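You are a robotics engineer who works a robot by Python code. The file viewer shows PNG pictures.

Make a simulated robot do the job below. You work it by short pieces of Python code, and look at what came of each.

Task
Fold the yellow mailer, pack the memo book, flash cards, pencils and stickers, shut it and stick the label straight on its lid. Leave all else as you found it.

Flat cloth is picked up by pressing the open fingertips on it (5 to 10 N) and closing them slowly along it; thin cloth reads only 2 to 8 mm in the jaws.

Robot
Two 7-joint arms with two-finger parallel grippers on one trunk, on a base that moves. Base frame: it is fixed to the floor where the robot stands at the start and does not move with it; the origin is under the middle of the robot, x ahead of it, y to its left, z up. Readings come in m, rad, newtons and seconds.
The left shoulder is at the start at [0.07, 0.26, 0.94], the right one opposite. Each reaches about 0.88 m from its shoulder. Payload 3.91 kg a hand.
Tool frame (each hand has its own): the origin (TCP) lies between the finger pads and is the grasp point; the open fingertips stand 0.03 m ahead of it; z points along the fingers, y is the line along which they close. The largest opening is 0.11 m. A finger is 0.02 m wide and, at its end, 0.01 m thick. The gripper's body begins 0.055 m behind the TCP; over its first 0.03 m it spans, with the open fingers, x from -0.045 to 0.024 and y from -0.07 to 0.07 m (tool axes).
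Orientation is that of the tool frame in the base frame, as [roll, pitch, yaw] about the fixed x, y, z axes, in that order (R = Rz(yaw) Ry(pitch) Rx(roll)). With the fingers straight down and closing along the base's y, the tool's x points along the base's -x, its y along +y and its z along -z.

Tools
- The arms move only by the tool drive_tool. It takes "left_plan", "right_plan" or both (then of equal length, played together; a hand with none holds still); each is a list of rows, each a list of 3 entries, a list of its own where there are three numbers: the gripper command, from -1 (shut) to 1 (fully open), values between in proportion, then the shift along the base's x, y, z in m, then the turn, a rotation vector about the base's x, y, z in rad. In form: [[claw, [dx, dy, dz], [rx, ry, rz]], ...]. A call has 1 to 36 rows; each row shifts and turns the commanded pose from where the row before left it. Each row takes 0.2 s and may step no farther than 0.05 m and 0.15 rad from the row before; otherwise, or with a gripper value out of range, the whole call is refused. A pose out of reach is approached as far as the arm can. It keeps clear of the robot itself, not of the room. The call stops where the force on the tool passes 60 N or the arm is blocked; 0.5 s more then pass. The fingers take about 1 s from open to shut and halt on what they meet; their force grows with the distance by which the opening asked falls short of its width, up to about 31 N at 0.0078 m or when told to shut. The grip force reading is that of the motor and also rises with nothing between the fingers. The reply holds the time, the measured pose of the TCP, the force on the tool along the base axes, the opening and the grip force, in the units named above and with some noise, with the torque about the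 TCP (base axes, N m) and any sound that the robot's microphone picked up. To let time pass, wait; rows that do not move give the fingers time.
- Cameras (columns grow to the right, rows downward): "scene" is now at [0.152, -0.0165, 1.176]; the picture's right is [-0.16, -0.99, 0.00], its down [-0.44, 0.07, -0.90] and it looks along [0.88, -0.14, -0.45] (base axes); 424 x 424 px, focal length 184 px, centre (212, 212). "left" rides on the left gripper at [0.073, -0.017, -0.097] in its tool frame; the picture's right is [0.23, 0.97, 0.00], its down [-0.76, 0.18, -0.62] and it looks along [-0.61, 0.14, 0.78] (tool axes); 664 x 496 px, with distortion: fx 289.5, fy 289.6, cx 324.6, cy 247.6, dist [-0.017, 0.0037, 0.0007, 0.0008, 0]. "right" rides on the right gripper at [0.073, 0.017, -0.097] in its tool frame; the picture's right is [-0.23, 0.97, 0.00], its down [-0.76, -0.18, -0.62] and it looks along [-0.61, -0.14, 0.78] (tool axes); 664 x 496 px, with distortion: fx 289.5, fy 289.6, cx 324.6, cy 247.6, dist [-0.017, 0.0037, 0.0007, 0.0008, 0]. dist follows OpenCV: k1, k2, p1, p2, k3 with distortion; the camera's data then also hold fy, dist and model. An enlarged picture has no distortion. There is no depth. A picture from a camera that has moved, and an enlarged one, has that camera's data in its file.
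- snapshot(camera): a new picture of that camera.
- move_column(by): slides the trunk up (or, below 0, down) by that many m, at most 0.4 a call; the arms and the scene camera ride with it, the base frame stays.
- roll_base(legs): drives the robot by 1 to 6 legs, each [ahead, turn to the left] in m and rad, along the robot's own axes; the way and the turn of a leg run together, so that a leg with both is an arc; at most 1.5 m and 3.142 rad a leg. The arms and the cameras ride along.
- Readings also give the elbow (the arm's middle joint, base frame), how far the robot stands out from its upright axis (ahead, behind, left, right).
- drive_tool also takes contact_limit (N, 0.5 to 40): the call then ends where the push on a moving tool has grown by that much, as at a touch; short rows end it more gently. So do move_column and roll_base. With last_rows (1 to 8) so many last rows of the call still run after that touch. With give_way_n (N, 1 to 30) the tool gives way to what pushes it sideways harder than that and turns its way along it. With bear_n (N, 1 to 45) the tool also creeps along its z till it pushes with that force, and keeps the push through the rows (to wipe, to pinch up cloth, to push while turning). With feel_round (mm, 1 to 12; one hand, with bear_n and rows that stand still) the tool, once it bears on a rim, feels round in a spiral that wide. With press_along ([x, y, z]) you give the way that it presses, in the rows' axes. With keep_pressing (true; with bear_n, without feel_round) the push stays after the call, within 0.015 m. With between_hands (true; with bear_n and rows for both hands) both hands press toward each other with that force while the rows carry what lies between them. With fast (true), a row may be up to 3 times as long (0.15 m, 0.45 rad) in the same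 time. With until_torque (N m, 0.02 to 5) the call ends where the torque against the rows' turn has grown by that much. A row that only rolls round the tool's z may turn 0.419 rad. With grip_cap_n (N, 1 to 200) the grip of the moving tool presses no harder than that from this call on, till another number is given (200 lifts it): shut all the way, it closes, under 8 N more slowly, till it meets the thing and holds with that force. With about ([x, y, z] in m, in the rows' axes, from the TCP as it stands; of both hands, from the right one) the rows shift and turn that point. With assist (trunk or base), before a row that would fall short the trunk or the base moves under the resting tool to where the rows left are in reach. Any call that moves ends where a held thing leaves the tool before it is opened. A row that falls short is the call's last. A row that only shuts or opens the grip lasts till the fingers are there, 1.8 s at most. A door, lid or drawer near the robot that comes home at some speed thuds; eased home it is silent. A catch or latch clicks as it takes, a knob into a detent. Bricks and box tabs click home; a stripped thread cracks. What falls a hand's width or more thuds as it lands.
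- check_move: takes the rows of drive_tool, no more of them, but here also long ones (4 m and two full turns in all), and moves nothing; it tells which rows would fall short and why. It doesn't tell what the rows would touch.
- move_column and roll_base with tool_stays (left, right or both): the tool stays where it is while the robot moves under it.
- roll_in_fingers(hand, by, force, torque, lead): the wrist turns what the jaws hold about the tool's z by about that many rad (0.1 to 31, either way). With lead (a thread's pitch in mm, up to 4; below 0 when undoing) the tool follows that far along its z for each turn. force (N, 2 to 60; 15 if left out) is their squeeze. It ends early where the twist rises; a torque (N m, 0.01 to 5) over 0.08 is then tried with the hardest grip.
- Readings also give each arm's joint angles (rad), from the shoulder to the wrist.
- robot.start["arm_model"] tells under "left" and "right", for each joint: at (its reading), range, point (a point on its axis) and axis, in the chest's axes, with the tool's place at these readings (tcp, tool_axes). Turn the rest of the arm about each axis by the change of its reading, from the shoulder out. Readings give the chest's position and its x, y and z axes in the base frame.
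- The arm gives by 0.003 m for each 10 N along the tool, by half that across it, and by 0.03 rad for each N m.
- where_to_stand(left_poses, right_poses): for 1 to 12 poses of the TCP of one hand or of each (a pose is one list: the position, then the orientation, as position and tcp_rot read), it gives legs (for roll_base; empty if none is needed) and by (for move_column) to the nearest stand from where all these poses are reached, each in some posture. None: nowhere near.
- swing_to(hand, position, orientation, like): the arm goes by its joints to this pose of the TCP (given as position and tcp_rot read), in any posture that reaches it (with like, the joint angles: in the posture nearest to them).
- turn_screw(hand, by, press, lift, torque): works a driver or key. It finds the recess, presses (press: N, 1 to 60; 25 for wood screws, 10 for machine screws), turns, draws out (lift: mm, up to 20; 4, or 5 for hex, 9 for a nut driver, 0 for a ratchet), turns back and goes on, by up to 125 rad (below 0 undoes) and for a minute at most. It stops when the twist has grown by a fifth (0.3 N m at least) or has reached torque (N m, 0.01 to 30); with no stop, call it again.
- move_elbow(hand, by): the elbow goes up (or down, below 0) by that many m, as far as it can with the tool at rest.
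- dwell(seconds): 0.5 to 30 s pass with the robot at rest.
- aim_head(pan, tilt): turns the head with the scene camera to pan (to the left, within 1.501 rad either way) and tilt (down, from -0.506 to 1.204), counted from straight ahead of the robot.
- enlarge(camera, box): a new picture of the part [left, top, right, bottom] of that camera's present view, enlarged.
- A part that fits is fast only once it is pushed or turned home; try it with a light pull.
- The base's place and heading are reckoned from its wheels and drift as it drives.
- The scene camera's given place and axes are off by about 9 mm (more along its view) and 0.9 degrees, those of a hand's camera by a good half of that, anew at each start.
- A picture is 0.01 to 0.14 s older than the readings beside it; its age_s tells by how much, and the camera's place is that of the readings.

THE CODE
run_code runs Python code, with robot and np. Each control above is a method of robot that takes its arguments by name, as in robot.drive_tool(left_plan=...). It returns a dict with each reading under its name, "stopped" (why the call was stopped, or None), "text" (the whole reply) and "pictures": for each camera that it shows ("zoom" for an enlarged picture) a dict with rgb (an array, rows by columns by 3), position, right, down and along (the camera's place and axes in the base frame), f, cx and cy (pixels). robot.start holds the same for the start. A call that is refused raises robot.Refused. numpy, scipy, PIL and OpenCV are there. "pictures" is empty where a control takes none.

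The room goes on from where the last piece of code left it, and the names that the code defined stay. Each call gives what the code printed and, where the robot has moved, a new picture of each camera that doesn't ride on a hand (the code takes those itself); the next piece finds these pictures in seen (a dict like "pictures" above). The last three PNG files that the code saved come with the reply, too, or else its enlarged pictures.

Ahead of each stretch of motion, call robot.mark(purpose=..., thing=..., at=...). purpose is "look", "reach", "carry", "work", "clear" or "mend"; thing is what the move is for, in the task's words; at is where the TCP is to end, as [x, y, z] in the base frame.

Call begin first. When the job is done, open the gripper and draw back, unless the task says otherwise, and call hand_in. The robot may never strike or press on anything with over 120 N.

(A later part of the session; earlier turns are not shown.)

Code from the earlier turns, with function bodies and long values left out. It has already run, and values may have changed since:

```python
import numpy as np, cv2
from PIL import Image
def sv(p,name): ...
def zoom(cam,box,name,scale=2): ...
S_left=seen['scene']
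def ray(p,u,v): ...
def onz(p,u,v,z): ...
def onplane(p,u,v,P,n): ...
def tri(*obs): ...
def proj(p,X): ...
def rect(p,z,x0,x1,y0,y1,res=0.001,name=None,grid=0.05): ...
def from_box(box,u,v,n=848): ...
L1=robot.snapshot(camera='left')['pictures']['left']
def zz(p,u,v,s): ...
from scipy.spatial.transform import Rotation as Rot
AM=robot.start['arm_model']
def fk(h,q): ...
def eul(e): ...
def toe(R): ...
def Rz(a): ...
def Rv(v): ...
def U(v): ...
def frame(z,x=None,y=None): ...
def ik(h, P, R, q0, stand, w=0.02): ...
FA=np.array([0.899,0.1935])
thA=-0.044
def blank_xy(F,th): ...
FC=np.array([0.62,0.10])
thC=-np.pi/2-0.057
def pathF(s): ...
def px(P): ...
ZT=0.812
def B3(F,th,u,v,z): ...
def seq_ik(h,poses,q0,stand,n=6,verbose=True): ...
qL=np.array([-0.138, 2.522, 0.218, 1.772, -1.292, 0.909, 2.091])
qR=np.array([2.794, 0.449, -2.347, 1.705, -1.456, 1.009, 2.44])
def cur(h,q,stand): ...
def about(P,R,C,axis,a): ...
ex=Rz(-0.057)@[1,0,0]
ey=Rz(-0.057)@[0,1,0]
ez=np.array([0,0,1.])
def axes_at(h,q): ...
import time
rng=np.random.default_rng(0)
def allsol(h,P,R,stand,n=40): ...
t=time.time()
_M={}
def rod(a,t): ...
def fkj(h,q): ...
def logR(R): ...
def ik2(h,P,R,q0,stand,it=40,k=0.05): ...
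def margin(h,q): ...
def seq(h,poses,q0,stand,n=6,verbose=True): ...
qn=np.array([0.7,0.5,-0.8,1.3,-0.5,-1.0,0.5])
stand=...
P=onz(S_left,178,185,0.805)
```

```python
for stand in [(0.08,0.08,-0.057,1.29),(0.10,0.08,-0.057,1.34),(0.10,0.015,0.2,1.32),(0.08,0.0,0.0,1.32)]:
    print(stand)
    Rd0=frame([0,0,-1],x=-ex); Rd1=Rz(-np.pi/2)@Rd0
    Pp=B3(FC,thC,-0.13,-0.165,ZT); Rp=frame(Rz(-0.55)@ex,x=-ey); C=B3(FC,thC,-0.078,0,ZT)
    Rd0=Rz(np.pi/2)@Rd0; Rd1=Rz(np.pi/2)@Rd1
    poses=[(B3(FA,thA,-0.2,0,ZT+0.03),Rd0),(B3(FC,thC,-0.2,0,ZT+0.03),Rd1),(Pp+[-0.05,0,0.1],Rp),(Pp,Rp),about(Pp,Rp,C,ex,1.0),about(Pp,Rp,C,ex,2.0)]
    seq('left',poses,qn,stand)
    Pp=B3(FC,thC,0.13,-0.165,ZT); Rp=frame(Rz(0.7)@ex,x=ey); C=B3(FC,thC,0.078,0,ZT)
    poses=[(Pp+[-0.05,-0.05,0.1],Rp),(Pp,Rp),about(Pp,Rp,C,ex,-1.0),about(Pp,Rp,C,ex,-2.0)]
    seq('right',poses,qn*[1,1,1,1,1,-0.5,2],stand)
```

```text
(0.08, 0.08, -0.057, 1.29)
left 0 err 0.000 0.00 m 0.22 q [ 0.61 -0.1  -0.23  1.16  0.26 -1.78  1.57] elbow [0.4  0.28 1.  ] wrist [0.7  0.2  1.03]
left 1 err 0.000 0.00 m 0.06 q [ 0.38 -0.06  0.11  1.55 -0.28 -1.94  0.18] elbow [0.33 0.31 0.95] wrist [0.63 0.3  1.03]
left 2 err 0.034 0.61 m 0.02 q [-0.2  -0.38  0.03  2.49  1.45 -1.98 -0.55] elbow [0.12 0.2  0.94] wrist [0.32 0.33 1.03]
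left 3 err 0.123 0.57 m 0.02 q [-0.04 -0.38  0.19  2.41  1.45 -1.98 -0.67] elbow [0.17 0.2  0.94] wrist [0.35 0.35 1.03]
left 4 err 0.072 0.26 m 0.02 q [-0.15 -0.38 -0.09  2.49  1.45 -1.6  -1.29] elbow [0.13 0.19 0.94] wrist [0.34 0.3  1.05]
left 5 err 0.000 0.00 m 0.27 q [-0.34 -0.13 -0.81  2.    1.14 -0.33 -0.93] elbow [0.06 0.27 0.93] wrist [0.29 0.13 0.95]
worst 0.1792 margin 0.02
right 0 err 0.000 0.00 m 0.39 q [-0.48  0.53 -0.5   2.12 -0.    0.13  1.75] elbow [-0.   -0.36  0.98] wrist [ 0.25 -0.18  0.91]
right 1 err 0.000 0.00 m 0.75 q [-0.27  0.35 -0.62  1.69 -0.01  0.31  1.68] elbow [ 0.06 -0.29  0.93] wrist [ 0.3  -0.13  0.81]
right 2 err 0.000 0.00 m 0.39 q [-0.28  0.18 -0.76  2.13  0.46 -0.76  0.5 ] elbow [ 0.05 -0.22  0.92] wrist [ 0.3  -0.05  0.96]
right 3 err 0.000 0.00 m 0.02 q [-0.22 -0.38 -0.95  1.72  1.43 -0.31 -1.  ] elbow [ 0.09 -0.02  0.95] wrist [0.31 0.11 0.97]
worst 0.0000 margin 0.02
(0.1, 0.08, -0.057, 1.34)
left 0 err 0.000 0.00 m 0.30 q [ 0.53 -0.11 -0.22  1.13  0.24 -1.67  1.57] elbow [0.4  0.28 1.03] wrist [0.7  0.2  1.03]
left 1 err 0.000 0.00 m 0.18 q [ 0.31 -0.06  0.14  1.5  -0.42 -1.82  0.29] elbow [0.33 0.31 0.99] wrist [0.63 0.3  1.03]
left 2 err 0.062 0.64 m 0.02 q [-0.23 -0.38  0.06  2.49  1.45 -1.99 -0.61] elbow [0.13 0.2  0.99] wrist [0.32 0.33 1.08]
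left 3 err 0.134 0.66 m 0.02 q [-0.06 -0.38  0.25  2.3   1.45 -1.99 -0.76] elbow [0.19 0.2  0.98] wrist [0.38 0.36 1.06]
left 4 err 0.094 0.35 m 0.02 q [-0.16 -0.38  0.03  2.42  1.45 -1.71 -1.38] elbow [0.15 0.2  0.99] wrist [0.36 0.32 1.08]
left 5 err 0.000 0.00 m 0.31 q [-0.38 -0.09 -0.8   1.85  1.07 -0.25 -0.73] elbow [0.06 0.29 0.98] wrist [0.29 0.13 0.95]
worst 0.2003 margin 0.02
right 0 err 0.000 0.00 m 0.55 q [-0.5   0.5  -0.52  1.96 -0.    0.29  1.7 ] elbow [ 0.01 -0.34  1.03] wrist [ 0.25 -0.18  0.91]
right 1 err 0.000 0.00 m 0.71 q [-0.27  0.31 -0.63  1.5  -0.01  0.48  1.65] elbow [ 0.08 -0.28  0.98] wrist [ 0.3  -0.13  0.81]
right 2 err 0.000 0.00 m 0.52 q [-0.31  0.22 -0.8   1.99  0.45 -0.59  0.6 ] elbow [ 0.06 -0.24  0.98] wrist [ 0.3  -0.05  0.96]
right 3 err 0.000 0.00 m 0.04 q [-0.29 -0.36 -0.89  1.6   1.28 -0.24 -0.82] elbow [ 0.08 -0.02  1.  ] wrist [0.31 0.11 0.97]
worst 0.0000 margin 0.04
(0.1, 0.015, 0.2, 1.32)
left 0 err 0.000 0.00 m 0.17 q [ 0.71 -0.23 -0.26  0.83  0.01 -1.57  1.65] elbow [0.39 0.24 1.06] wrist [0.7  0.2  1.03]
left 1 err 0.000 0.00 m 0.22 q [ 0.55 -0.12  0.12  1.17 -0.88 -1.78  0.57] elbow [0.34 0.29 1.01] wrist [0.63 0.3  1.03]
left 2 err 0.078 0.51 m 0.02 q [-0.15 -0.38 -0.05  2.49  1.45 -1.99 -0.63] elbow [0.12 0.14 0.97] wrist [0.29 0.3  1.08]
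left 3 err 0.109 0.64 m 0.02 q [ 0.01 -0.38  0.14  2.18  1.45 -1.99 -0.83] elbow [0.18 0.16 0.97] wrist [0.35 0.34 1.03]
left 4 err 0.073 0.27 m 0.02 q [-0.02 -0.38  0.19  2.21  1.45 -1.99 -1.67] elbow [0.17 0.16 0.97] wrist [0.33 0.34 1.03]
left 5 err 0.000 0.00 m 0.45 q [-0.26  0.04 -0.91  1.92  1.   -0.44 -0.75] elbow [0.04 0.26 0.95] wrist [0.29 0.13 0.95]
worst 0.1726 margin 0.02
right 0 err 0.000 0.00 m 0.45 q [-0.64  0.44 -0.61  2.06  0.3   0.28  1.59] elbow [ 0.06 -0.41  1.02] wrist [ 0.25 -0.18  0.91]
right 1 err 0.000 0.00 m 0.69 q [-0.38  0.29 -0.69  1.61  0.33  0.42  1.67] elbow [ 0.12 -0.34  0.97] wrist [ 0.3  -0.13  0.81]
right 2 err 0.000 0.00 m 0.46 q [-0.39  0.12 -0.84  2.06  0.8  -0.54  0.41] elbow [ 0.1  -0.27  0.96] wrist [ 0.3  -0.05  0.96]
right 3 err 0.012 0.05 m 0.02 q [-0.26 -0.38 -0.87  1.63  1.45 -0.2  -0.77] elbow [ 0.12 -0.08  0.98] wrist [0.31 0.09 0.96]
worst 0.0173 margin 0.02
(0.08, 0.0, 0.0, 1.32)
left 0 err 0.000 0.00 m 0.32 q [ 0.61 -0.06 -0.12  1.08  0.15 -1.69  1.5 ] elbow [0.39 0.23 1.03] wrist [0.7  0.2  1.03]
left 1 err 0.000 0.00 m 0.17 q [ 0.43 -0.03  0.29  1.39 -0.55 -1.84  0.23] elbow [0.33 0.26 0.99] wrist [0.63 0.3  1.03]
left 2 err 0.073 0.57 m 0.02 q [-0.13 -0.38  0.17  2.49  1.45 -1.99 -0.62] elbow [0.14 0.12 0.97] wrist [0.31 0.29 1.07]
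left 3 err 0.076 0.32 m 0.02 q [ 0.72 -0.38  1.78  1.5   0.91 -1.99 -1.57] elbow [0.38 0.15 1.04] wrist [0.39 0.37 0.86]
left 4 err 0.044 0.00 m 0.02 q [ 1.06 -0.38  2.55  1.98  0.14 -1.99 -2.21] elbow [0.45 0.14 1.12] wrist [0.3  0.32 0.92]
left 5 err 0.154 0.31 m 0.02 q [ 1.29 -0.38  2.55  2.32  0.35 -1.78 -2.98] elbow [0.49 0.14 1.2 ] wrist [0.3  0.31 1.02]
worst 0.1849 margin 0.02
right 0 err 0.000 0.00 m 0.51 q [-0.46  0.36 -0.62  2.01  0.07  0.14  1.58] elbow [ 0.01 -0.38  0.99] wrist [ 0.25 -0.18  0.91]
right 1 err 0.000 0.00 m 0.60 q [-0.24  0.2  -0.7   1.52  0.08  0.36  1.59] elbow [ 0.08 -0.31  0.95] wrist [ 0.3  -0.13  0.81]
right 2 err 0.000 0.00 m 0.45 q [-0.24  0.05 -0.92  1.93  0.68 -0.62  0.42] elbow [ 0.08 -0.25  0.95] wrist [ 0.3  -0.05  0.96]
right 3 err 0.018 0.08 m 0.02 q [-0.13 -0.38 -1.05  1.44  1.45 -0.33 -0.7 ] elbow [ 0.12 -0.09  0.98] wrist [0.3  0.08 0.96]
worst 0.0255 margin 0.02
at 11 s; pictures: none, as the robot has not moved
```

```python
FC=np.array([0.594,0.10])
def lean(d,a): # fingers point down, leaning by a so that they point toward horizontal direction d
    return U(np.sin(a)*U(d)-np.cos(a)*ez)
Rd0=frame([0,0,-1],x=-ex); Rd1=Rz(-np.pi/2)@Rd0
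Lp=[(B3(FA,thA,-0.2,0,ZT+0.03),Rd0),(B3(FC,thC,-0.2,0,ZT+0.03),Rd1),(B3(FC,thC,-0.02,0,ZT+0.03),Rd1),
    (np.array([0.5,0.25,0.98]),frame(lean(ex,0.9),x=ey)),(np.array([0.46,0.235,0.80]),frame(Rz(-0.2)@ex,x=ey)),(np.array([0.46,0.16,0.89]),frame(lean(Rz(-0.2)@ex,1.2),x=ey)),
    (np.array([0.47,0.16,0.89]),frame(lean(ex,0.8),x=-ez))]
Rr_=frame(lean(ey,0.6),x=-ex)
Rpz=[(np.array([0.472,-0.09,0.83]),Rr_),(np.array([0.55,0.03,0.89]),Rr_),(B3(FC,thC,0.03,0,ZT+0.03),frame(lean(ey,0.3),y=ex)),(B3(FC,thC,0.0,0.05,ZT+0.03),frame(lean(ey,0.1),y=ex))]
qe=np.array([1.6,0.5,-1.9,1.4,-1.2,0.3,2.0])
for cz in (1.05,1.15):
    stand=(0.10,0.01,0.15,cz); print(stand)
    seq('left',Lp,qe,stand)
    seq('right',Rpz,qe*[1,1,1,1,1,1,1],stand)
stand=(0.10,0.01,0.15,1.33); print(stand)
seq('left',Lp,qn,stand); seq('right',Rpz,qn,stand);
```

```text
(0.1, 0.01, 0.15, 1.05)
left 0 err 0.000 0.00 m 0.27 q [ 1.9   0.05 -2.12  1.18 -1.2   0.51  2.5 ] elbow [0.49 0.32 1.16] wrist [0.7  0.2  1.03]
left 1 err 0.000 0.00 m 0.37 q [ 2.03  0.4  -2.17  1.74 -1.1   0.35  1.09] elbow [0.44 0.45 1.19] wrist [0.61 0.3  1.03]
left 2 err 0.000 0.00 m 0.38 q [ 1.99  0.04 -2.03  1.67 -1.09  0.38  1.42] elbow [0.48 0.32 1.19] wrist [0.6  0.12 1.03]
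left 3 err 0.047 0.09 m 0.02 q [ 2.72  0.21 -2.55  2.49 -0.53 -0.44  1.71] elbow [0.29 0.36 1.38] wrist [0.41 0.25 1.12]
left 4 err 0.000 0.00 m 0.03 q [-0.43  0.33 -0.29  2.48 -0.   -0.4  -1.4 ] elbow [-0.01  0.37  0.71] wrist [0.28 0.28 0.8 ]
left 5 err 0.140 0.03 m 0.02 q [-0.37  0.09 -0.39  2.49  0.07 -0.91 -1.63] elbow [0.02 0.28 0.69] wrist [0.29 0.23 0.82]
left 6 err 0.106 0.31 m 0.02 q [-0.1  -0.38 -0.8   2.49  1.45 -0.86 -1.48] elbow [0.14 0.12 0.71] wrist [0.33 0.15 0.88]
worst 0.1588 margin 0.02
right 0 err 0.040 0.24 m 0.02 q [ 2.15  0.72 -2.55  2.49 -0.1  -0.21  2.98] elbow [ 0.5  -0.43  1.19] wrist [ 0.48 -0.2   0.99]
right 1 err 0.069 0.29 m 0.02 q [ 1.66  0.81 -1.8   2.29 -0.59 -0.17  2.98] elbow [ 0.52 -0.45  1.07] wrist [ 0.54 -0.16  0.98]
right 2 err 0.161 0.25 m 0.02 q [ 1.14 -0.37  0.73  0.58 -1.45 -1.99  2.98] elbow [ 0.52 -0.07  0.92] wrist [0.76 0.03 0.95]
right 3 err 0.116 0.32 m 0.02 q [ 1.15 -0.37  0.57  0.62 -1.45 -1.99  2.98] elbow [ 0.52 -0.07  0.93] wrist [0.75 0.05 0.97]
worst 0.1931 margin 0.02
(0.1, 0.01, 0.15, 1.15)
left 0 err 0.000 0.00 m 0.28 q [ 1.68  0.05 -2.05  1.09 -1.19  0.31  2.44] elbow [0.51 0.33 1.18] wrist [0.7  0.2  1.03]
left 1 err 0.000 0.00 m 0.39 q [ 1.79  0.41 -2.14  1.68 -1.08  0.15  1.04] elbow [0.46 0.46 1.21] wrist [0.61 0.3  1.03]
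left 2 err 0.000 0.00 m 0.36 q [ 1.75  0.03 -2.03  1.6  -1.11  0.17  1.36] elbow [0.5  0.32 1.21] wrist [0.6  0.12 1.03]
left 3 err 0.055 0.07 m 0.02 q [ 2.28  0.15 -2.55  2.49 -0.7  -0.89  1.81] elbow [0.42 0.36 1.38] wrist [0.41 0.26 1.1 ]
left 4 err 0.000 0.00 m 0.34 q [-0.47  0.33 -0.33  2.18  0.04 -0.06 -1.45] elbow [-0.02  0.37  0.81] wrist [0.28 0.28 0.8 ]
left 5 err 0.032 0.01 m 0.02 q [-0.42 -0.09 -0.35  2.49 -0.04 -0.95 -1.71] elbow [0.01 0.21 0.79] wrist [0.29 0.2  0.93]
left 6 err 0.049 0.17 m 0.02 q [-0.2  -0.38 -0.7   2.49  1.45 -0.95 -1.54] elbow [0.11 0.11 0.81] wrist [0.32 0.16 0.95]
worst 0.0651 margin 0.02
right 0 err 0.000 0.00 m 0.02 q [ 1.8   0.69 -2.52  2.42 -0.2  -0.41  2.98] elbow [ 0.54 -0.42  1.19] wrist [ 0.47 -0.2   0.99]
right 1 err 0.023 0.08 m 0.02 q [ 1.    0.46 -0.91  2.01 -1.45 -0.27  2.98] elbow [ 0.53 -0.34  0.98] wrist [ 0.57 -0.09  1.03]
right 2 err 0.115 0.37 m 0.02 q [ 0.62 -0.38  0.11  1.21 -1.45 -1.73  2.98] elbow [ 0.41 -0.07  0.88] wrist [0.63 0.06 0.94]
right 3 err 0.088 0.21 m 0.02 q [ 0.9  -0.38  0.49  0.84 -1.45 -1.98  2.98] elbow [ 0.48 -0.07  0.95] wrist [0.72 0.03 0.98]
worst 0.1521 margin 0.02
(0.1, 0.01, 0.15, 1.33)
left 0 err 0.000 0.00 m 0.31 q [ 0.83 -0.09 -0.26  0.65 -0.92 -1.41  0.95] elbow [0.43 0.28 1.1 ] wrist [0.7  0.2  1.03]
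left 1 err 0.000 0.00 m 0.14 q [ 0.47 -0.14  0.31  1.3  -1.09 -1.87 -0.93] elbow [0.33 0.26 1.01] wrist [0.61 0.3  1.03]
left 2 err 0.000 0.00 m 0.17 q [ 0.38 -0.23 -0.25  1.33 -0.56 -1.79 -0.91] elbow [0.31 0.21 1.  ] wrist [0.6  0.12 1.03]
left 3 err 0.000 0.00 m 0.02 q [ 0.57  0.62 -0.98  2.39 -1.45 -1.45  0.86] elbow [0.29 0.5  1.07] wrist [0.35 0.26 1.1 ]
left 4 err 0.053 0.32 m 0.02 q [ 0.91  0.01 -2.55  1.47 -1.25 -1.99  2.13] elbow [0.41 0.31 1.08] wrist [0.32 0.21 0.85]
left 5 err 0.002 0.01 m 0.02 q [ 1.15  0.04 -2.55  2.04 -1.   -1.99  1.8 ] elbow [0.46 0.33 1.15] wrist [0.29 0.2  0.96]
left 6 err 0.000 0.00 m 0.37 q [ 0.99  0.39 -1.95  2.15 -0.73 -1.58  2.51] elbow [0.4  0.44 1.12] wrist [0.33 0.17 1.02]
worst 0.0849 margin 0.02
right 0 err 0.000 0.00 m 0.05 q [-0.09 -0.26  0.04  1.94  1.08 -1.96 -0.9 ] elbow [ 0.19 -0.14  0.96] wrist [ 0.47 -0.2   0.99]
right 1 err 0.000 0.00 m 0.10 q [ 0.15 -0.3  -0.23  1.79  1.06 -1.89 -0.55] elbow [ 0.27 -0.11  0.98] wrist [ 0.54 -0.08  1.05]
right 2 err 0.000 0.00 m 0.08 q [ 0.32 -0.32 -0.38  1.38  1.04 -1.66  1.2 ] elbow [ 0.33 -0.09  1.  ] wrist [0.59 0.01 1.02]
right 3 err 0.000 0.00 m 0.07 q [ 0.52 -0.33 -0.43  1.06  0.64 -1.61  1.67] elbow [ 0.38 -0.07  1.04] wrist [0.64 0.08 1.03]
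worst 0.0000 margin 0.06
at 11 s; pictures: none, as the robot has not moved
```

```python
def rx(a):
    a=np.asarray(a,float);c,s=np.cos(a),np.sin(a);o=np.ones_like(a);z=o*0
    return np.stack([np.stack([o,z,z],-1),np.stack([z,c,-s],-1),np.stack([z,s,c],-1)],-2)
def ry(a):
    a=np.asarray(a,float);c,s=np.cos(a),np.sin(a);o=np.ones_like(a);z=o*0
    return np.stack([np.stack([c,z,s],-1),np.stack([z,o,z],-1),np.stack([-s,z,c],-1)],-2)
def rz(a):
    a=np.asarray(a,float);c,s=np.cos(a),np.sin(a);o=np.ones_like(a);z=o*0
    return np.stack([np.stack([c,-s,z],-1),np.stack([s,c,z],-1),np.stack([z,z,o],-1)],-2)
RG=np.array(AM['left']['range']); SH=np.array([0.0699,0.2601,0]); MIR=np.diag([1.,-1,1])
UA=np.array([0.031,0,-0.3783]); FAv=np.array([-0.031,0,-0.232]); LU=np.linalg.norm(UA); LF=np.linalg.norm(FAv); OFF=np.arctan2(.031,.3783)+np.arctan2(.031,.232)
g6=np.linspace(-2.0,2.0,81); g7=np.linspace(-3.0,3.0,121); G6,G7=np.meshgrid(g6,g7,indexing='ij')
def _res(v,q6,q7):
    # v = shoulder - W6 in the last frame
    c,s=np.cos(q7),np.sin(q7); x=c*v[0]-s*v[1]; y=s*v[0]+c*v[1]; z=v[2]
    c,s=np.cos(q6),np.sin(q6); x2=c*x-s*z; z2=s*x+c*z-0.0776
    d2=x2**2+y**2+z2**2; cs=(d2-LU**2-LF**2)/(2*LU*LF); ok=np.abs(cs)<=1
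    q4=np.arccos(np.clip(cs,-1,1))+OFF
    gx=0.031-(np.cos(q4)*0.031+np.sin(q4)*(-0.3783)); gz=0.232-(-np.sin(q4)*0.031+np.cos(q4)*(-0.3783))
    return np.where(ok,x2-gx,np.nan),q4,y,z2,gz
def sols(h,P,R,stand):
    Rb=Rz(stand[2]); tb=np.array([stand[0],stand[1],stand[3]]); Pl=Rb.T@(np.array(P)-tb); Rl=Rb.T@R@np.diag([-1.,1,-1])
    if h=='right': Pl=MIR@Pl; Rl=MIR@Rl@MIR
    W6=Pl+Rl@[0,0,0.19]; v=Rl.T@(SH-W6)
    F=_res(v,G6,G7)[0]; A=[];B=[]
    i,j=np.where(F[:-1]*F[1:]<0); t=F[i,j]/(F[i,j]-F[i+1,j]); A.append(g6[i]+t*0.05); B.append(g7[j])
    i,j=np.where(F[:,:-1]*F[:,1:]<0); t=F[i,j]/(F[i,j]-F[i,j+1]); A.append(g6[i]); B.append(g7[j]+t*0.05)
    q6=np.concatenate(A); q7=np.concatenate(B)
    if len(q6)==0: return np.zeros((0,7)),np.zeros((0,3,3))
    _,q4,y,z2,gz=_res(v,q6,q7); sg=np.sign(gz); q5=np.arctan2(y*sg,z2*sg)
    R5=Rl@rz(-q7)@ry(q6); R3=R5@rx(-q5)@ry(q4)
    q2=np.arcsin(np.clip(-R3[:,1,2],-1,1)); q1=-np.arctan2(R3[:,0,2],R3[:,2,2]); q3=np.arctan2(R3[:,1,0],R3[:,1,1])
    wrap=lambda a,lo:(a-lo)%(2*np.pi)+lo
    Q=np.r_[np.stack([wrap(q1,-2.2),q2,q3,q4,q5,q6,q7],1),np.stack([wrap(q1+np.pi,-2.2),np.pi-q2,wrap(q3+np.pi,-np.pi),q4,q5,q6,q7],1)]
    E=SH+R3@UA; W5=W6+R5@[0,0,0.0776]; pts=np.stack([E,W5,np.tile(W6,(len(E),1))],1); pts=np.r_[pts,pts]
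    if h=='right': pts=pts@MIR
    m=np.minimum(Q-RG[:,0],RG[:,1]-Q).min(1); k=m>0
    return Q[k],pts[k]@Rb.T+tb
def interp(poses,dp=0.03,da=0.12):
    out=[poses[0]]; idx=[0]
    for (P0,R0_),(P1,R1_) in zip(poses[:-1],poses[1:]):
        rv=logR(R1_@R0_.T); n=int(max(1,np.ceil(np.linalg.norm(P1-P0)/dp),np.ceil(np.linalg.norm(rv)/da)))
        for s in np.arange(1,n+1)/n: out.append((P0+(P1-P0)*s,Rv(rv*s)@R0_))
        idx.append(len(out)-1)
    return out,idx
def room_clear(pts,stand):
    E,W5,W6=pts[:,0],pts[:,1],pts[:,2]
    S=np.stack([E,(2*E+W5)/3,(E+2*W5)/3,W5,W6],1)
    x,y,z=S[...,0],S[...,1],S[...,2]
    dtab=np.where((x>0.43)|(y>0.34),z-0.812,1)-0.065
    a=np.array([0.55,0.812]); b=np.array([0.70,1.073]); t=np.clip(((x-a[0])*(b-a)[0]+(z-a[1])*(b-a)[1])/((b-a)@(b-a)),0,1)
    dboard=np.sqrt((x-a[0]-t*(b-a)[0])**2+(z-a[1]-t*(b-a)[1])**2+np.maximum(0,np.maximum(y+0.088,-0.512-y))**2)-0.06
    dtr=np.hypot(x-stand[0]+0.05,y-stand[1])-0.19
    return np.minimum(np.minimum(dtab,dboard),dtr).min(1)
def plan(h,poses,stand,q0=None,verbose=True,extra=None):
    path,idx=interp(poses); best=None; back=[]; QS=[]; PS=[]
    for k,(P,R) in enumerate(path):
        Q,pts=sols(h,P,R,stand)
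        if len(Q)==0:
            if verbose: print(h,'no solution at step',k,'segment',np.searchsorted(idx,k))
            return -1,None
        m=np.minimum(np.minimum(Q-RG[:,0],RG[:,1]-Q).min(1),room_clear(pts,stand)*8+0.05)
        if extra: m=np.minimum(m,extra(pts)*8+0.05)
        c=np.exp(-np.clip(m,-1,1)*10)
        if best is None:
            best=c+(0 if q0 is None else 1e4*np.maximum(0,np.abs(Q-q0).max(1)-0.1))
        else:
            D=np.abs(Q[:,None]-QS[-1][None]).max(2); T=best[None]+np.where(D<0.35,D**2*2,1e6)
            back.append(T.argmin(1)); best=T.min(1)+c
        QS.append(Q); PS.append((pts,m))
    j=best.argmin(); tot=best[j]; js=[j]
    for b in back[::-1]: j=b[j]; js.append(j)
    js=js[::-1]; mm=min(PS[k][1][j] for k,j in enumerate(js))
    if tot>1e6: mm=-0.9
    if verbose:
        for n,k in enumerate(idx): print(h,n,'m %.2f'%PS[k][1][js[k]],'q',np.round(QS[k][js[k]],2),'elbow',np.round(PS[k][0][js[k]][0],2),'wrist',np.round(PS[k][0][js[k]][2],2))
        print('min margin %.2f cost %.1f'%(mm,tot))
    return mm,[QS[k][js[k]] for k in idx]
Q,pts=sols('right',np.array([0.4388,-0.2966,1.3932]),Rz(0.057)@Rd0,(0,0,0,1.2906)); print(Q[np.abs(Q-qR).max(1).argmin()],qR)
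for stand in [(0,0,0,1.1),(0,0,0,1.2),(0,0,0,1.29),(0.05,0,0.15,1.2),(0.05,0,0.15,1.29),(0.1,0,0.15,1.29),(0.1,0,0.15,1.4)]:
    print(stand,'L drag',plan('left',Lp[:3],stand,verbose=False)[0],'L back',plan('left',Lp[3:6],stand,verbose=False)[0],'L all',plan('left',Lp[:6],stand,verbose=False)[0],'R push',plan('right',Rpz[:2],stand,verbose=False)[0],'R hold',plan('right',Rpz[2:],stand,verbose=False)[0])
```

```text
[ 2.8086  0.4383 -2.3794  1.711  -1.4179  1.0217  2.45  ] [ 2.794  0.449 -2.347  1.705 -1.456  1.009  2.44 ]
(0, 0, 0, 1.1) L drag 0.2006634458896479 L back -1 L all -1 R push 0.10196999999999967 R hold -1
(0, 0, 0, 1.2) L drag 0.0676996479014309 L back -0.22603715821694098 L all -0.9 R push 0.30196999999999985 R hold -1
(0, 0, 0, 1.29) L drag 0.14906188666448617 L back -1 L all -1 R push 0.46976958229610677 R hold -1
(0.05, 0, 0.15, 1.2) L drag 0.22342647043978528 L back -1 L all -1 R push 0.09889172345510144 R hold 0.24189640912796648
(0.05, 0, 0.15, 1.29) L drag 0.13239306003147955 L back -1 L all -1 R push 0.35196999999999967 R hold 0.17639412180841255
(0.1, 0, 0.15, 1.29) L drag 0.371807476577922 L back -0.9 L all -1 R push 0.25197 R hold 0.2823820846474816
(0.1, 0, 0.15, 1.4) L drag 0.26942651008451624 L back 0.3219728129730468 L all 0.26222204322299125 R push 0.5519699999999998 R hold 0.16636314260206306
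at 11 s; pictures: none, as the robot has not moved
```

```python
for stand in [(0.1,0.008,0.15,1.36),(0.12,0.009,0.15,1.38),(0.12,0.015,0.25,1.38),(0.14,0.014,0.2,1.40),(0.12,0.07,0.0,1.38),(0.12,0.07,0.1,1.38)]:
    print(stand,np.round([plan('left',Lp[:3],stand,verbose=False)[0],plan('left',Lp[:6],stand,verbose=False)[0],plan('right',Rpz[:2],stand,verbose=False)[0],plan('right',Rpz[2:],stand,verbose=False)[0],plan('right',Rpz,stand,verbose=False)[0]],2))
stand=(0.12,0.012,0.2,1.38)
_,QL=plan('left',Lp[:6],stand); _,QR=plan('right',Rpz,stand)
for h,qa,qb in (('left',qL,QL[0]),('right',qR,QR[0])):
    for s in np.linspace(0,1,7):
        q=qa+(qb-qa)*s; p,R,pts,_=fkj(h,q); T=lambda X: np.round(Rz(stand[2])@X+[stand[0],stand[1],stand[3]],2)
        print(h,T(p),T(pts[3]))
```

```text
(0.1, 0.008, 0.15, 1.36) [ 0.2  -1.    0.48  0.23  0.01]
(0.12, 0.009, 0.15, 1.38) [0.26 0.23 0.54 0.25 0.14]
(0.12, 0.015, 0.25, 1.38) [0.19 0.17 0.52 0.4  0.02]
(0.14, 0.014, 0.2, 1.4) [0.27 0.23 0.54 0.31 0.2 ]
(0.12, 0.07, 0.0, 1.38) [ 0.4  -0.9   0.55  0.22  0.09]
(0.12, 0.07, 0.1, 1.38) [ 0.22 -0.9   0.55  0.33  0.01]
left 0 m 0.27 q [ 0.81 -0.13 -0.4   0.52 -0.68 -1.25  0.77] elbow [0.43 0.28 1.14] wrist [0.7  0.2  1.03]
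left 1 m 0.37 q [ 0.45 -0.03  0.04  1.14 -1.1  -1.62 -0.75] elbow [0.33 0.31 1.05] wrist [0.61 0.3  1.03]
left 2 m 0.20 q [ 0.36 -0.2  -0.44  1.23 -0.3  -1.63 -1.05] elbow [0.31 0.23 1.04] wrist [0.6  0.12 1.03]
left 3 m 0.26 q [ 0.1   0.53 -1.1   2.25  0.91 -1.08 -1.55] elbow [0.15 0.46 1.04] wrist [0.35 0.26 1.1 ]
left 4 m 0.50 q [-0.    0.37 -1.27  1.1   0.96  0.46 -0.85] elbow [0.12 0.39 1.02] wrist [0.28 0.28 0.8 ]
left 5 m 0.62 q [-0.05  0.47 -1.23  1.87  0.73 -0.33 -1.3 ] elbow [0.1  0.42 1.03] wrist [0.29 0.21 0.96]
min margin 0.20 cost 3.3
right 0 m 0.63 q [ 0.27  0.79 -1.07  1.88 -0.65 -0.45  2.14] elbow [ 0.38 -0.46  1.11] wrist [ 0.47 -0.2   0.99]
right 1 m 0.48 q [ 0.54  0.5  -1.01  1.76 -0.98 -0.55  2.41] elbow [ 0.46 -0.34  1.09] wrist [ 0.54 -0.08  1.05]
right 2 m 0.17 q [ 0.23 -0.23 -0.01  1.37 -0.91 -1.49  2.8 ] elbow [ 0.34 -0.12  1.03] wrist [0.59 0.01 1.02]
right 3 m 0.21 q [ 0.46 -0.19 -0.28  1.07 -0.59 -1.5   2.75] elbow [ 0.41 -0.11  1.06] wrist [0.64 0.08 1.03]
min margin 0.07 cost 3.1
left [0.42 0.56 1.43] [0.17 0.51 1.68]
left [0.43 0.71 1.38] [0.1  0.61 1.57]
left [0.45 0.82 1.25] [0.09 0.66 1.41]
left [0.49 0.82 1.06] [0.14 0.64 1.26]
left [0.58 0.69 0.89] [0.24 0.56 1.15]
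left [0.67 0.46 0.81] [0.35 0.43 1.11]
left [0.7  0.2  0.84] [0.43 0.28 1.14]
right [ 0.61 -0.19  1.48] [ 0.41 -0.34  1.7 ]
right [ 0.66 -0.14  1.34] [ 0.52 -0.34  1.62]
right [ 0.66 -0.08  1.21] [ 0.58 -0.34  1.5 ]
right [ 0.62 -0.03  1.09] [ 0.6  -0.36  1.36]
right [ 0.58 -0.01  0.99] [ 0.56 -0.38  1.24]
right [ 0.53 -0.03  0.91] [ 0.48 -0.42  1.15]
right [ 0.47 -0.09  0.83] [ 0.38 -0.46  1.11]
at 11 s; pictures: none, as the robot has not moved
```

```python
ST={}
def upd(r):
    global ST
    ST=r; return r
def brief(r,hands=('left','right')):
    upd(r); s='t=%.1f stopped=%s'%(r['clock'],r['stopped'])
    for h in hands:
        s+='\n %s p=%s e=%s F=%s T=%s open=%.4f gf=%.1f\n   q=%s elbow=%s'%(h,np.round(r[h+'_position'],4),np.round(r[h+'_tcp_rot'],3),r[h+'_ft_force'],r[h+'_ft_torque'],r[h+'_opening'],r[h+'_gripper_force'],np.round(r[h+'_joint angles'],2),np.round(r[h+'_elbow'],2))
    known=('clock','left_','right_','trunk travel','robot x','stands out','chest ','head pan')
    ex_=[l for l in r['text'].split('\n') if not l.startswith(known)]
    print(s+'\n chest z %.3f base %s'%(r['chest position'][2],r['robot x, y, heading'])+(' | '+' | '.join(ex_) if ex_ else ''))
    return r
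def pose(h): return np.array(ST[h+'_position']),eul(ST[h+'_tcp_rot'])
def stand_now(): b=ST['robot x, y, heading']; return (ST['chest position'][0],ST['chest position'][1],b[2],ST['chest position'][2])
robot.mark(purpose='reach',thing='yellow mailer',at=[0.70,0.20,0.86])
brief(robot.roll_base(legs=[[0.123,0.18]]))
brief(robot.move_column(by=0.10))
brief(robot.aim_head(pan=0.12,tilt=0.98))
```

```text
t=12.7 stopped=None
 left p=[0.4287 0.5512 1.3432] e=[ 3.141  0.002 -2.963] F=[0.2, -0.2, -0.3] T=[-0.01, -0.02, 0.0] open=0.1101 gf=0.1
   q=[-0.14  2.52  0.22  1.77 -1.29  0.91  2.09] elbow=[0.17 0.5  1.59]
 right p=[ 0.6028 -0.2021  1.3949] e=[-3.142  0.002 -2.963] F=[0.0, -0.2, 0.5] T=[0.01, -0.02, 0.04] open=0.1101 gf=0.0
   q=[ 2.79  0.45 -2.35  1.7  -1.46  1.01  2.44] elbow=[ 0.4  -0.35  1.61]
 chest z 1.290 base [0.1199, 0.0118, 0.18]
t=14.5 stopped=None
 left p=[0.4297 0.5517 1.4422] e=[ 3.141  0.    -2.963] F=[-1.4, -0.2, -0.2] T=[-0.01, 0.05, 0.05] open=0.1101 gf=0.2
   q=[-0.14  2.52  0.22  1.77 -1.29  0.91  2.09] elbow=[0.18 0.5  1.69]
 right p=[ 0.6054 -0.2016  1.4935] e=[ 3.141 -0.002 -2.961] F=[0.0, 0.0, -0.5] T=[0.01, 0.02, 0.0] open=0.1101 gf=0.1
   q=[ 2.79  0.45 -2.35  1.71 -1.45  1.01  2.44] elbow=[ 0.4  -0.35  1.71]
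 chest z 1.390 base [0.1198, 0.0118, 0.18]
t=15.7 stopped=None
 left p=[0.4293 0.5516 1.4427] e=[ 3.141  0.    -2.963] F=[-0.3, 0.1, 0.2] T=[-0.01, 0.0, 0.0] open=0.1101 gf=0.1
   q=[-0.14  2.52  0.22  1.77 -1.29  0.91  2.09] elbow=[0.17 0.5  1.7 ]
 right p=[ 0.6047 -0.201   1.493 ] e=[ 3.141  0.    -2.961] F=[0.4, 0.5, -0.3] T=[0.0, -0.03, -0.02] open=0.1101 gf=0.0
   q=[ 2.8   0.45 -2.35  1.71 -1.45  1.01  2.44] elbow=[ 0.4  -0.35  1.71]
 chest z 1.390 base [0.1198, 0.0118, 0.18]
at 16 s; pictures: scene
```

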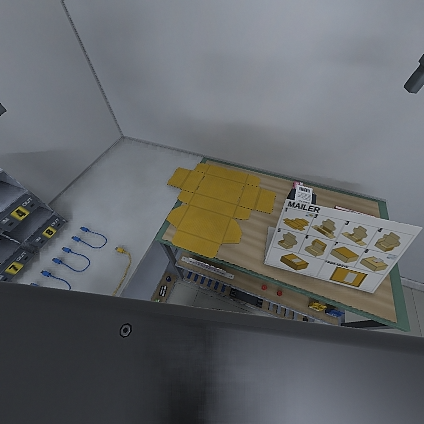

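```python
S2=seen['scene']
R2=robot.snapshot(camera='right')['pictures']['right']; sv(R2,'a.png')
L2=robot.snapshot(camera='left')['pictures']['left']
def zoom_on(cam,p,pts,name=None,pad=8,scale=2):
    uv=proj(p,np.array(pts,float)); lo=uv.min(0)-pad; hi=uv.max(0)+pad; H,W=p['rgb'].shape[:2]
    box=[int(max(0,lo[0])),int(max(0,lo[1])),int(min(W,hi[0])),int(min(H,hi[1]))]
    r=robot.enlarge(camera=cam,box=box); z=r['pictures']['zoom']
    if name: 
        im=Image.fromarray(z['rgb']); im.resize((int(im.width*scale),int(im.height*scale)),Image.LANCZOS).save(name)
    return z
ZR2=zoom_on('right',R2,[[0.7,-0.1,0.81],[1.1,-0.1,0.81],[1.1,-0.62,0.81],[0.7,-0.62,0.81]],'b.png',scale=1.5)
Z2=zoom_on('scene',S2,[[0.48,-0.12,0.81],[1.1,-0.12,0.81],[1.1,0.5,0.81],[0.48,0.45,0.81]])
rect(Z2,0.812,0.44,1.12,-0.15,0.55,0.0007,'c.png');
print(S2['position'])
```

```text
[0.2441 0.0432 1.5786]
at 16 s; pictures: a.png, b.png, c.png
```

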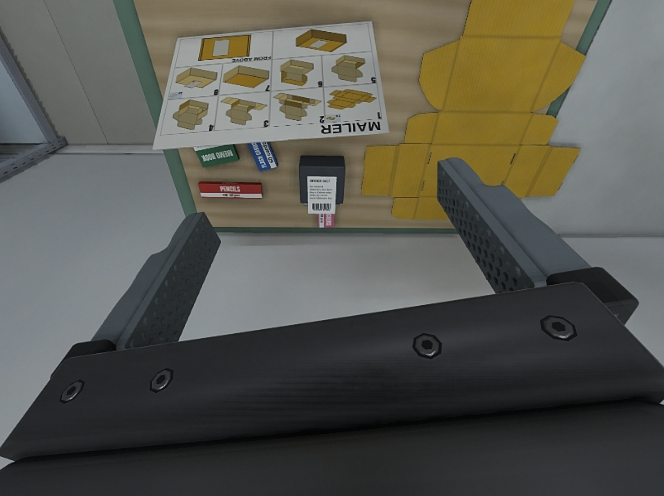

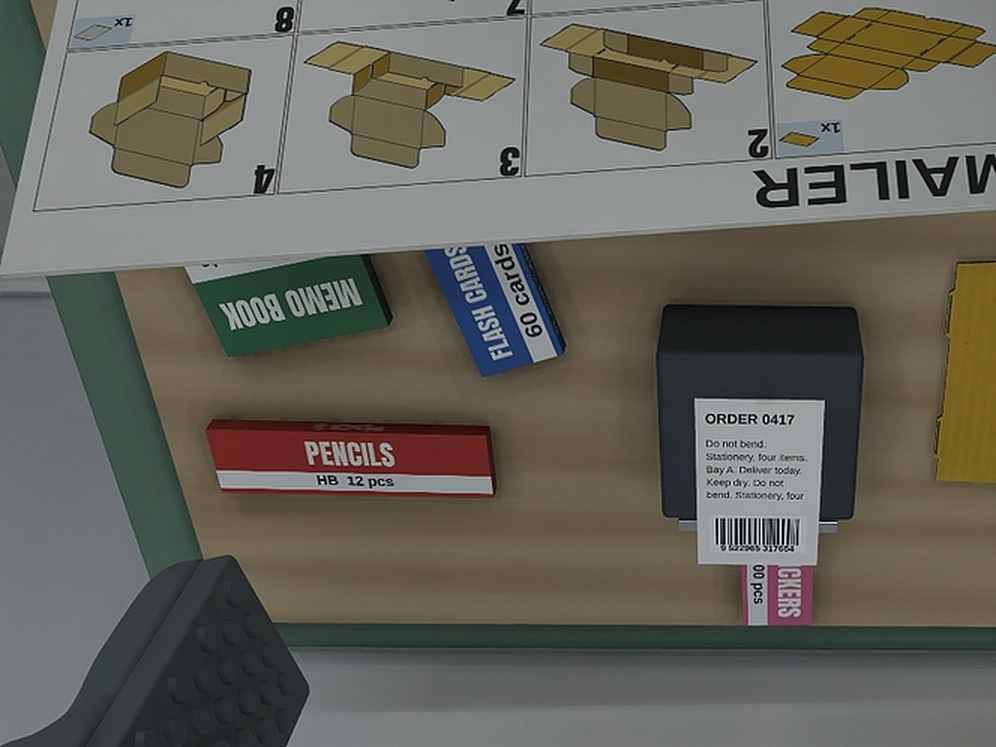

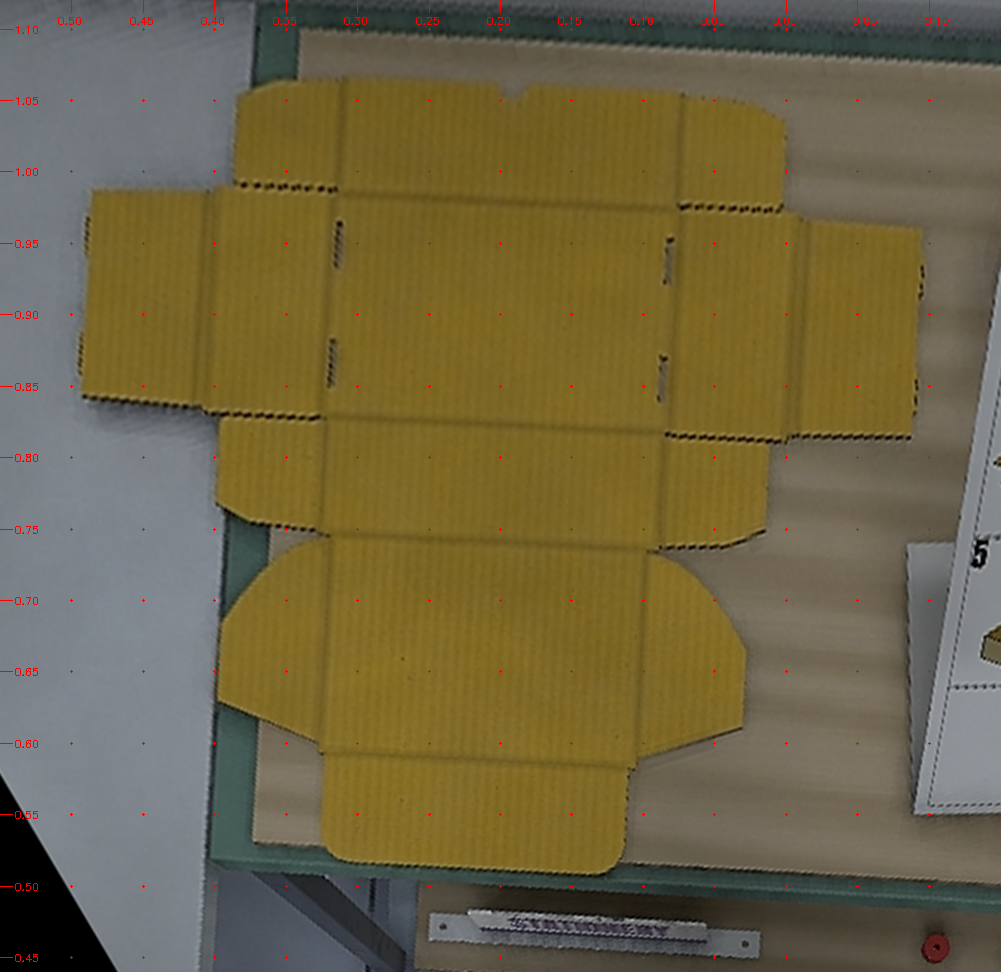

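```python
ZR2a=zoom_on('right',R2,[[0.74,-0.32,0.81],[0.97,-0.32,0.81],[0.97,-0.6,0.81],[0.74,-0.6,0.81]])
ZR2b=zoom_on('right',R2,[[0.8,-0.13,0.81],[1.09,-0.13,0.81],[1.09,-0.3,0.81],[0.8,-0.3,0.88]])
ZR2c=zoom_on('right',R2,[[0.48,-0.12,0.81],[1.1,-0.12,0.81],[1.1,0.5,0.81],[0.48,0.45,0.81]])
FA=np.array([0.8985,0.195])
Rd0=frame([0,0,-1],x=Rz(thA)@[-1,0,0])
P0=B3(FA,thA,-0.195,0,0.94)
stand=stand_now()
Lp=[(P0,Rd0),(B3(FA,thA,-0.195,0,ZT+0.03),Rd0),(B3(FC,thC,-0.195,0,ZT+0.03),Rd1),(B3(FC,thC,-0.02,0,ZT+0.03),Rd1)]
_,QL=plan('left',Lp,stand)
robot.mark(purpose='reach',thing='yellow mailer',at=list(map(float,Lp[1][0])))
try:
    brief(robot.swing_to(hand='left',position=list(map(float,P0)),orientation=list(map(float,toe(Rd0))),like=list(map(float,QL[0]))))
except robot.Refused as e: print('refused',e)
```

```text
left 0 m 0.26 q [ 0.82 -0.14 -0.11  0.75 -1.2  -1.59  1.15] elbow [0.44 0.28 1.16] wrist [0.7  0.2  1.13]
left 1 m 0.29 q [ 0.87 -0.12 -0.51  0.38 -0.74 -1.1   0.88] elbow [0.45 0.28 1.17] wrist [0.7  0.2  1.03]
left 2 m 0.50 q [ 1.23  0.28 -2.07  1.19 -0.91 -0.1   0.73] elbow [0.47 0.42 1.25] wrist [0.61 0.29 1.03]
left 3 m 0.34 q [ 1.15 -0.06 -1.95  1.05 -1.06 -0.2   0.9 ] elbow [0.48 0.29 1.22] wrist [0.6  0.12 1.03]
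min margin 0.26 cost 1.4
t=21.7 stopped=None
 left p=[0.7038 0.2043 0.9392] e=[ 3.141 -0.001  3.101] F=[-0.1, -0.9, -0.1] T=[0.04, -0.02, -0.02] open=0.1101 gf=0.1
   q=[ 0.83 -0.14 -0.12  0.74 -1.2  -1.58  1.16] elbow=[0.44 0.28 1.16]
 right p=[ 0.6051 -0.2011  1.4929] e=[ 3.141  0.    -2.961] F=[0.2, -0.8, 0.6] T=[0.02, 0.01, 0.03] open=0.1101 gf=0.1
   q=[ 2.79  0.45 -2.35  1.71 -1.45  1.01  2.44] elbow=[ 0.4  -0.35  1.71]
 chest z 1.390 base [0.1198, 0.0118, 0.18]
at 22 s; pictures: scene, 048_zoom.png, 049_zoom.png, 050_zoom.png
```

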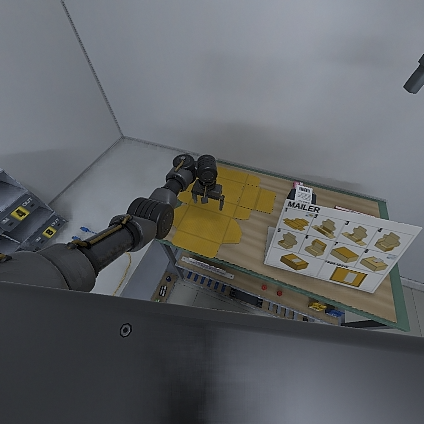

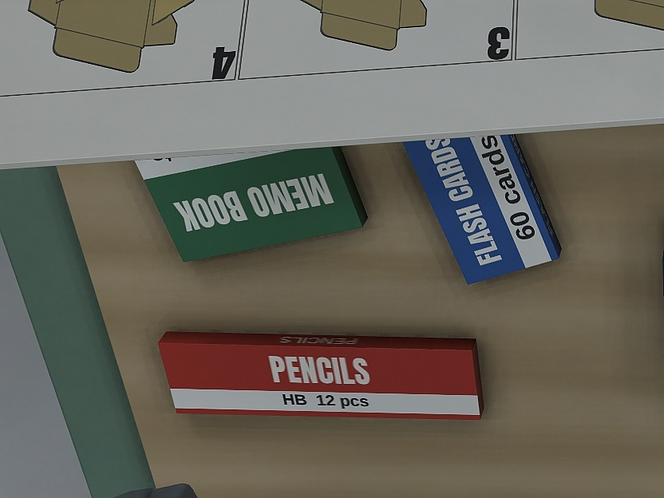

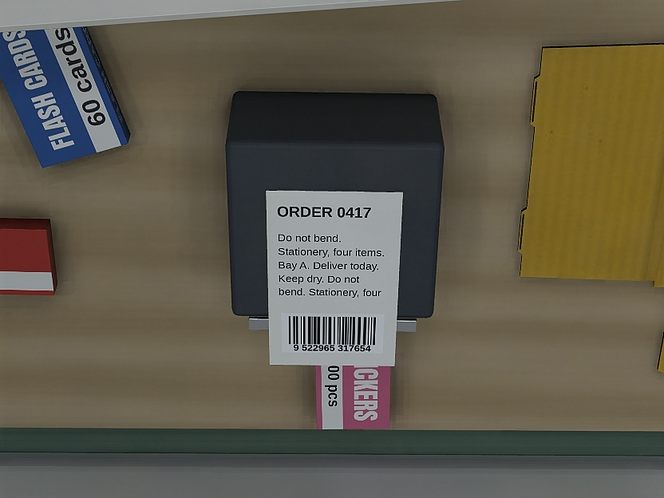

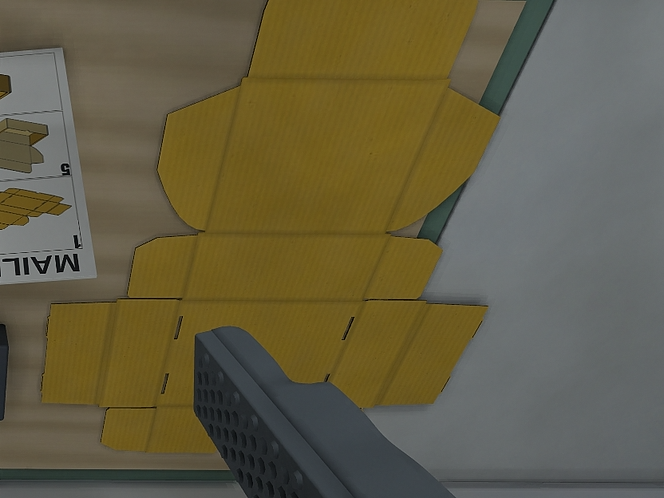

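```python
GR={'left':1.0,'right':1.0}
def g_of(w): return float(np.clip(w/0.11*2-1,-1,1))
def mkrows(h,wps,dp=0.035,da=0.13,start=None,g0=None):
    """wps: list of (P,R,grip[,nrows]); None keeps the value"""
    P0,R0_=start if start else pose(h); g=GR[h] if g0 is None else g0; rows=[]
    for w in wps:
        P1=P0 if w[0] is None else np.array(w[0],float); R1_=R0_ if w[1] is None else w[1]; g1=g if len(w)<3 or w[2] is None else w[2]
        rv=logR(R1_@R0_.T); n=int(max(1,np.ceil(np.linalg.norm(P1-P0)/dp-1e-6),np.ceil(np.linalg.norm(rv)/da-1e-6)))
        if len(w)>3: n=max(n,w[3])
        for i in range(n): rows.append([float(g+(g1-g)*(i+1)/n),[float(v) for v in (P1-P0)/n],[float(v) for v in rv/n]])
        P0,R0_,g=P1,R1_,g1
    return rows
def chk(h,rows):
    out=robot.check_move(**{h+'_plan':rows[:36]})['text']; print('check',h,len(rows),':',out); return out
def drive(h,rows,quiet=False,**kw):
    for i in range(0,len(rows),36):
        r=robot.drive_tool(**{h+'_plan':rows[i:i+36]},**kw); upd(r); GR[h]=rows[min(i+36,len(rows))-1][0]
        if r['stopped']: break
    if not quiet: brief(r,(h,))
    return r
def go(h,wps,dp=0.035,da=0.13,**kw): return drive(h,mkrows(h,wps,dp,da),**kw)
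def mark(p,t,at): robot.mark(purpose=p,thing=t,at=[round(float(v),4) for v in at])
L3=robot.snapshot(camera='left')['pictures']['left']; sv(L3,'a.png')
Pd=B3(FA,thA,-0.195,0,0.856)
go('left',[(Pd,Rd0)],dp=0.03)
go('left',[(Pd-[0,0,0.028],Rd0)],dp=0.004,contact_limit=4)
```

```text
t=22.7 stopped=None
 left p=[0.7028 0.2037 0.8561] e=[ 3.141 -0.004  3.093] F=[0.3, 0.3, 0.5] T=[0.02, -0.01, -0.01] open=0.1101 gf=0.0
   q=[ 0.83 -0.1  -0.42  0.51 -0.78 -1.23  0.89] elbow=[0.44 0.28 1.16]
 chest z 1.391 base [0.1198, 0.0118, 0.18] | left joints allow a turn about the tool's z of: [4.189, -2.793]
t=24.5 stopped=stopped in row 6 (left hand): the force on the tool changed by as much as was asked; the commanded pose now lies on the row's line, as far along as the tool got
 left p=[0.7058 0.2041 0.8427] e=[-3.141  0.001  3.093] F=[0.7, 0.6, 0.0] T=[-0.04, -0.01, 0.02] open=0.1101 gf=0.0
   q=[ 0.84 -0.12 -0.45  0.43 -0.69 -1.16  0.81] elbow=[0.44 0.28 1.16]
 chest z 1.391 base [0.1198, 0.0118, 0.18] | left joints allow a turn about the tool's z of: [3.84, -2.618] | stopped in row 6 (left hand): the force on the tool changed by as much as was asked; the commanded pose now lies on the row's line, as far along as the tool got
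at 25 s; pictures: scene, a.png
```

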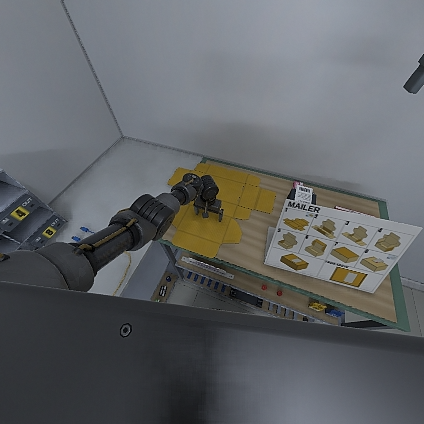

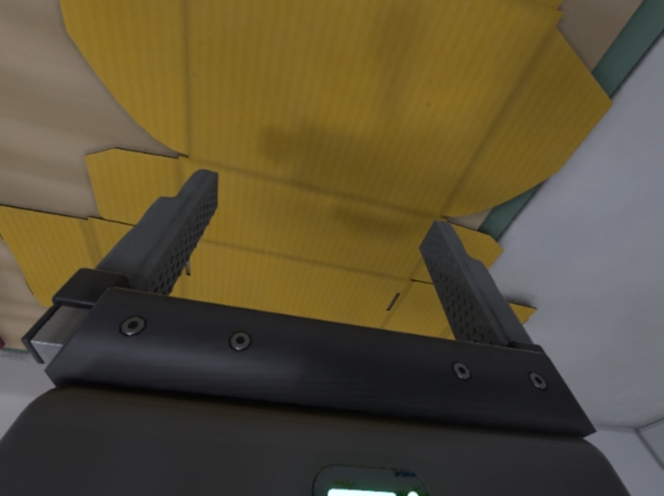

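```python
Pn,Rn=pose('left'); rel=Rz(-thA)[:2,:2]@(Pn[:2]-FA); print('press point in blank',rel)
pA=Pn[:2].copy(); pC=B3(FC,thC,rel[0],rel[1],0)[:2]
def dragp(s):
    mid=np.array([0.665,0.315]); p=(1-s)**2*pA+2*s*(1-s)*mid+s*s*pC
    return p,thA+(thC-thA)*s
def clear(s):
    p,th=dragp(s); F=p-Rz(th)[:2,:2]@rel; O=blank_xy(F,th); O=np.concatenate([np.linspace(O[i],O[(i+1)%len(O)],8) for i in range(len(O))])
    def dbox(x0,x1,y1): return np.hypot(np.maximum(0,np.maximum(x0-O[:,0],O[:,0]-x1)),np.maximum(0,O[:,1]-y1)).min()
    return np.round([s,*p,*F,dbox(0.55,0.74,-0.088),dbox(0.825,0.935,-0.15),1.11-O[:,0].max(),np.hypot(*(O-[0.425,0.53]).T).min()],3)
for s in np.linspace(0,1,11): print(clear(s))
def dragrows(s0,s1,n):
    wps=[]; p0,t0=dragp(s0); Pn,Rn=pose('left')
    for s in np.linspace(s0,s1,n+1)[1:]:
        p,th=dragp(s); wps.append((np.r_[p,Pn[2]],Rz(th-t0)@Rn))
    return mkrows('left',wps)
chk('left',dragrows(0,1,24))
```

```text
press point in blank [-0.1929  0.0006]
[0.    0.706 0.204 0.898 0.195 0.071 0.051 0.046 0.238]
[0.1   0.697 0.225 0.886 0.186 0.014 0.034 0.034 0.204]
[0.2   0.689 0.243 0.869 0.174 0.001 0.025 0.031 0.175]
[0.3   0.68  0.259 0.847 0.162 0.    0.061 0.039 0.162]
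[0.4   0.67  0.271 0.82  0.15  0.    0.06  0.048 0.158]
[0.5   0.66  0.282 0.789 0.138 0.    0.08  0.054 0.147]
[0.6   0.65  0.289 0.755 0.127 0.    0.113 0.07  0.13 ]
[0.7   0.64  0.294 0.717 0.117 0.    0.131 0.095 0.108]
[0.8   0.629 0.296 0.678 0.11  0.001 0.131 0.131 0.095]
[0.9   0.617 0.296 0.636 0.104 0.024 0.114 0.176 0.095]
[1.    0.606 0.293 0.594 0.1   0.022 0.104 0.22  0.1  ]
check left 24 : every row is in reach
at 25 s; pictures: scene
```

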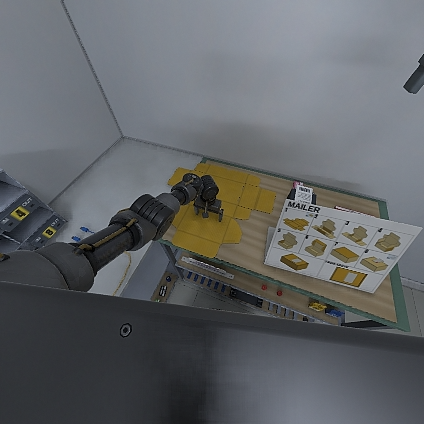

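```python
from scipy.interpolate import PchipInterpolator as PCH
ks=[0,0.12,0.25,0.42,0.6,0.8,1.0]
kp=np.array([[*pA,0],[0.70,0.255,3],[0.692,0.305,13],[0.68,0.338,31],[0.665,0.342,51],[0.64,0.325,73],[*pC,np.degrees(thA-thC)]])
sp=PCH(ks,kp)
def dragp(s):
    v=sp(s); return v[:2],thA-np.radians(v[2])
C_=np.array([clear(s) for s in np.linspace(0,1,41)]); print(C_[::4]); print(C_[:,5:].min(0))
chk('left',dragrows(0,1,26))
if C_[:,5:].min()>0.018:
    mark('carry','yellow mailer',[*pC,0.842])
    drive('left',dragrows(0,0.3,9),bear_n=12)
    def topview(x0=0.28,x1=1.12,y0=-0.15,y1=0.6,z=0.812,name='a.png',res=0.0008):
        p=robot.snapshot(camera='scene')['pictures']['scene']
        Zp=zoom_on('scene',p,[[x0,y0,z],[x1,y0,z],[x1,y1,z],[x0,y1,z]],pad=2)
        return Zp,rect(Zp,z,x0,x1,y0,y1,res,name)
    Zp,im=topview()
    p,th=dragp(0.3); F=p-Rz(th)[:2,:2]@rel; O=blank_xy(F,th)
    cv2.polylines(im,[np.stack([(0.6-O[:,1])/0.0008,(1.12-O[:,0])/0.0008],1).astype(np.int32)],True,(0,0,255),1); Image.fromarray(im).save('a.png')
```

```text
[[0.    0.706 0.204 0.898 0.195 0.071 0.051 0.046 0.238]
 [0.1   0.701 0.247 0.893 0.23  0.064 0.083 0.045 0.195]
 [0.2   0.695 0.288 0.885 0.251 0.068 0.1   0.037 0.151]
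 [0.3   0.689 0.318 0.869 0.25  0.071 0.1   0.032 0.127]
 [0.4   0.682 0.337 0.846 0.236 0.04  0.118 0.038 0.125]
 [0.5   0.674 0.341 0.816 0.21  0.032 0.123 0.042 0.116]
 [0.6   0.665 0.342 0.779 0.187 0.041 0.14  0.051 0.099]
 [0.7   0.654 0.336 0.735 0.161 0.032 0.162 0.079 0.085]
 [0.8   0.64  0.325 0.688 0.138 0.029 0.156 0.121 0.087]
 [0.9   0.624 0.311 0.641 0.119 0.041 0.127 0.172 0.092]
 [1.    0.606 0.293 0.594 0.1   0.022 0.104 0.22  0.1  ]]
[0.022 0.051 0.032 0.084]
check left 26 : every row is in reach
t=26.8 stopped=None
 left p=[0.689  0.3149 0.8423] e=[-3.139  0.008  2.79 ] F=[0.8, -5.4, 14.1] T=[-0.05, 0.08, 0.23] open=0.1099 gf=0.1
   q=[ 0.83  0.09 -0.45  0.51 -0.93 -1.08  0.6 ] elbow=[0.43 0.35 1.16]
 chest z 1.391 base [0.1198, 0.0118, 0.18] | left joints allow a turn about the tool's z of: [3.84, -4.712]
at 27 s; pictures: scene, a.png
```

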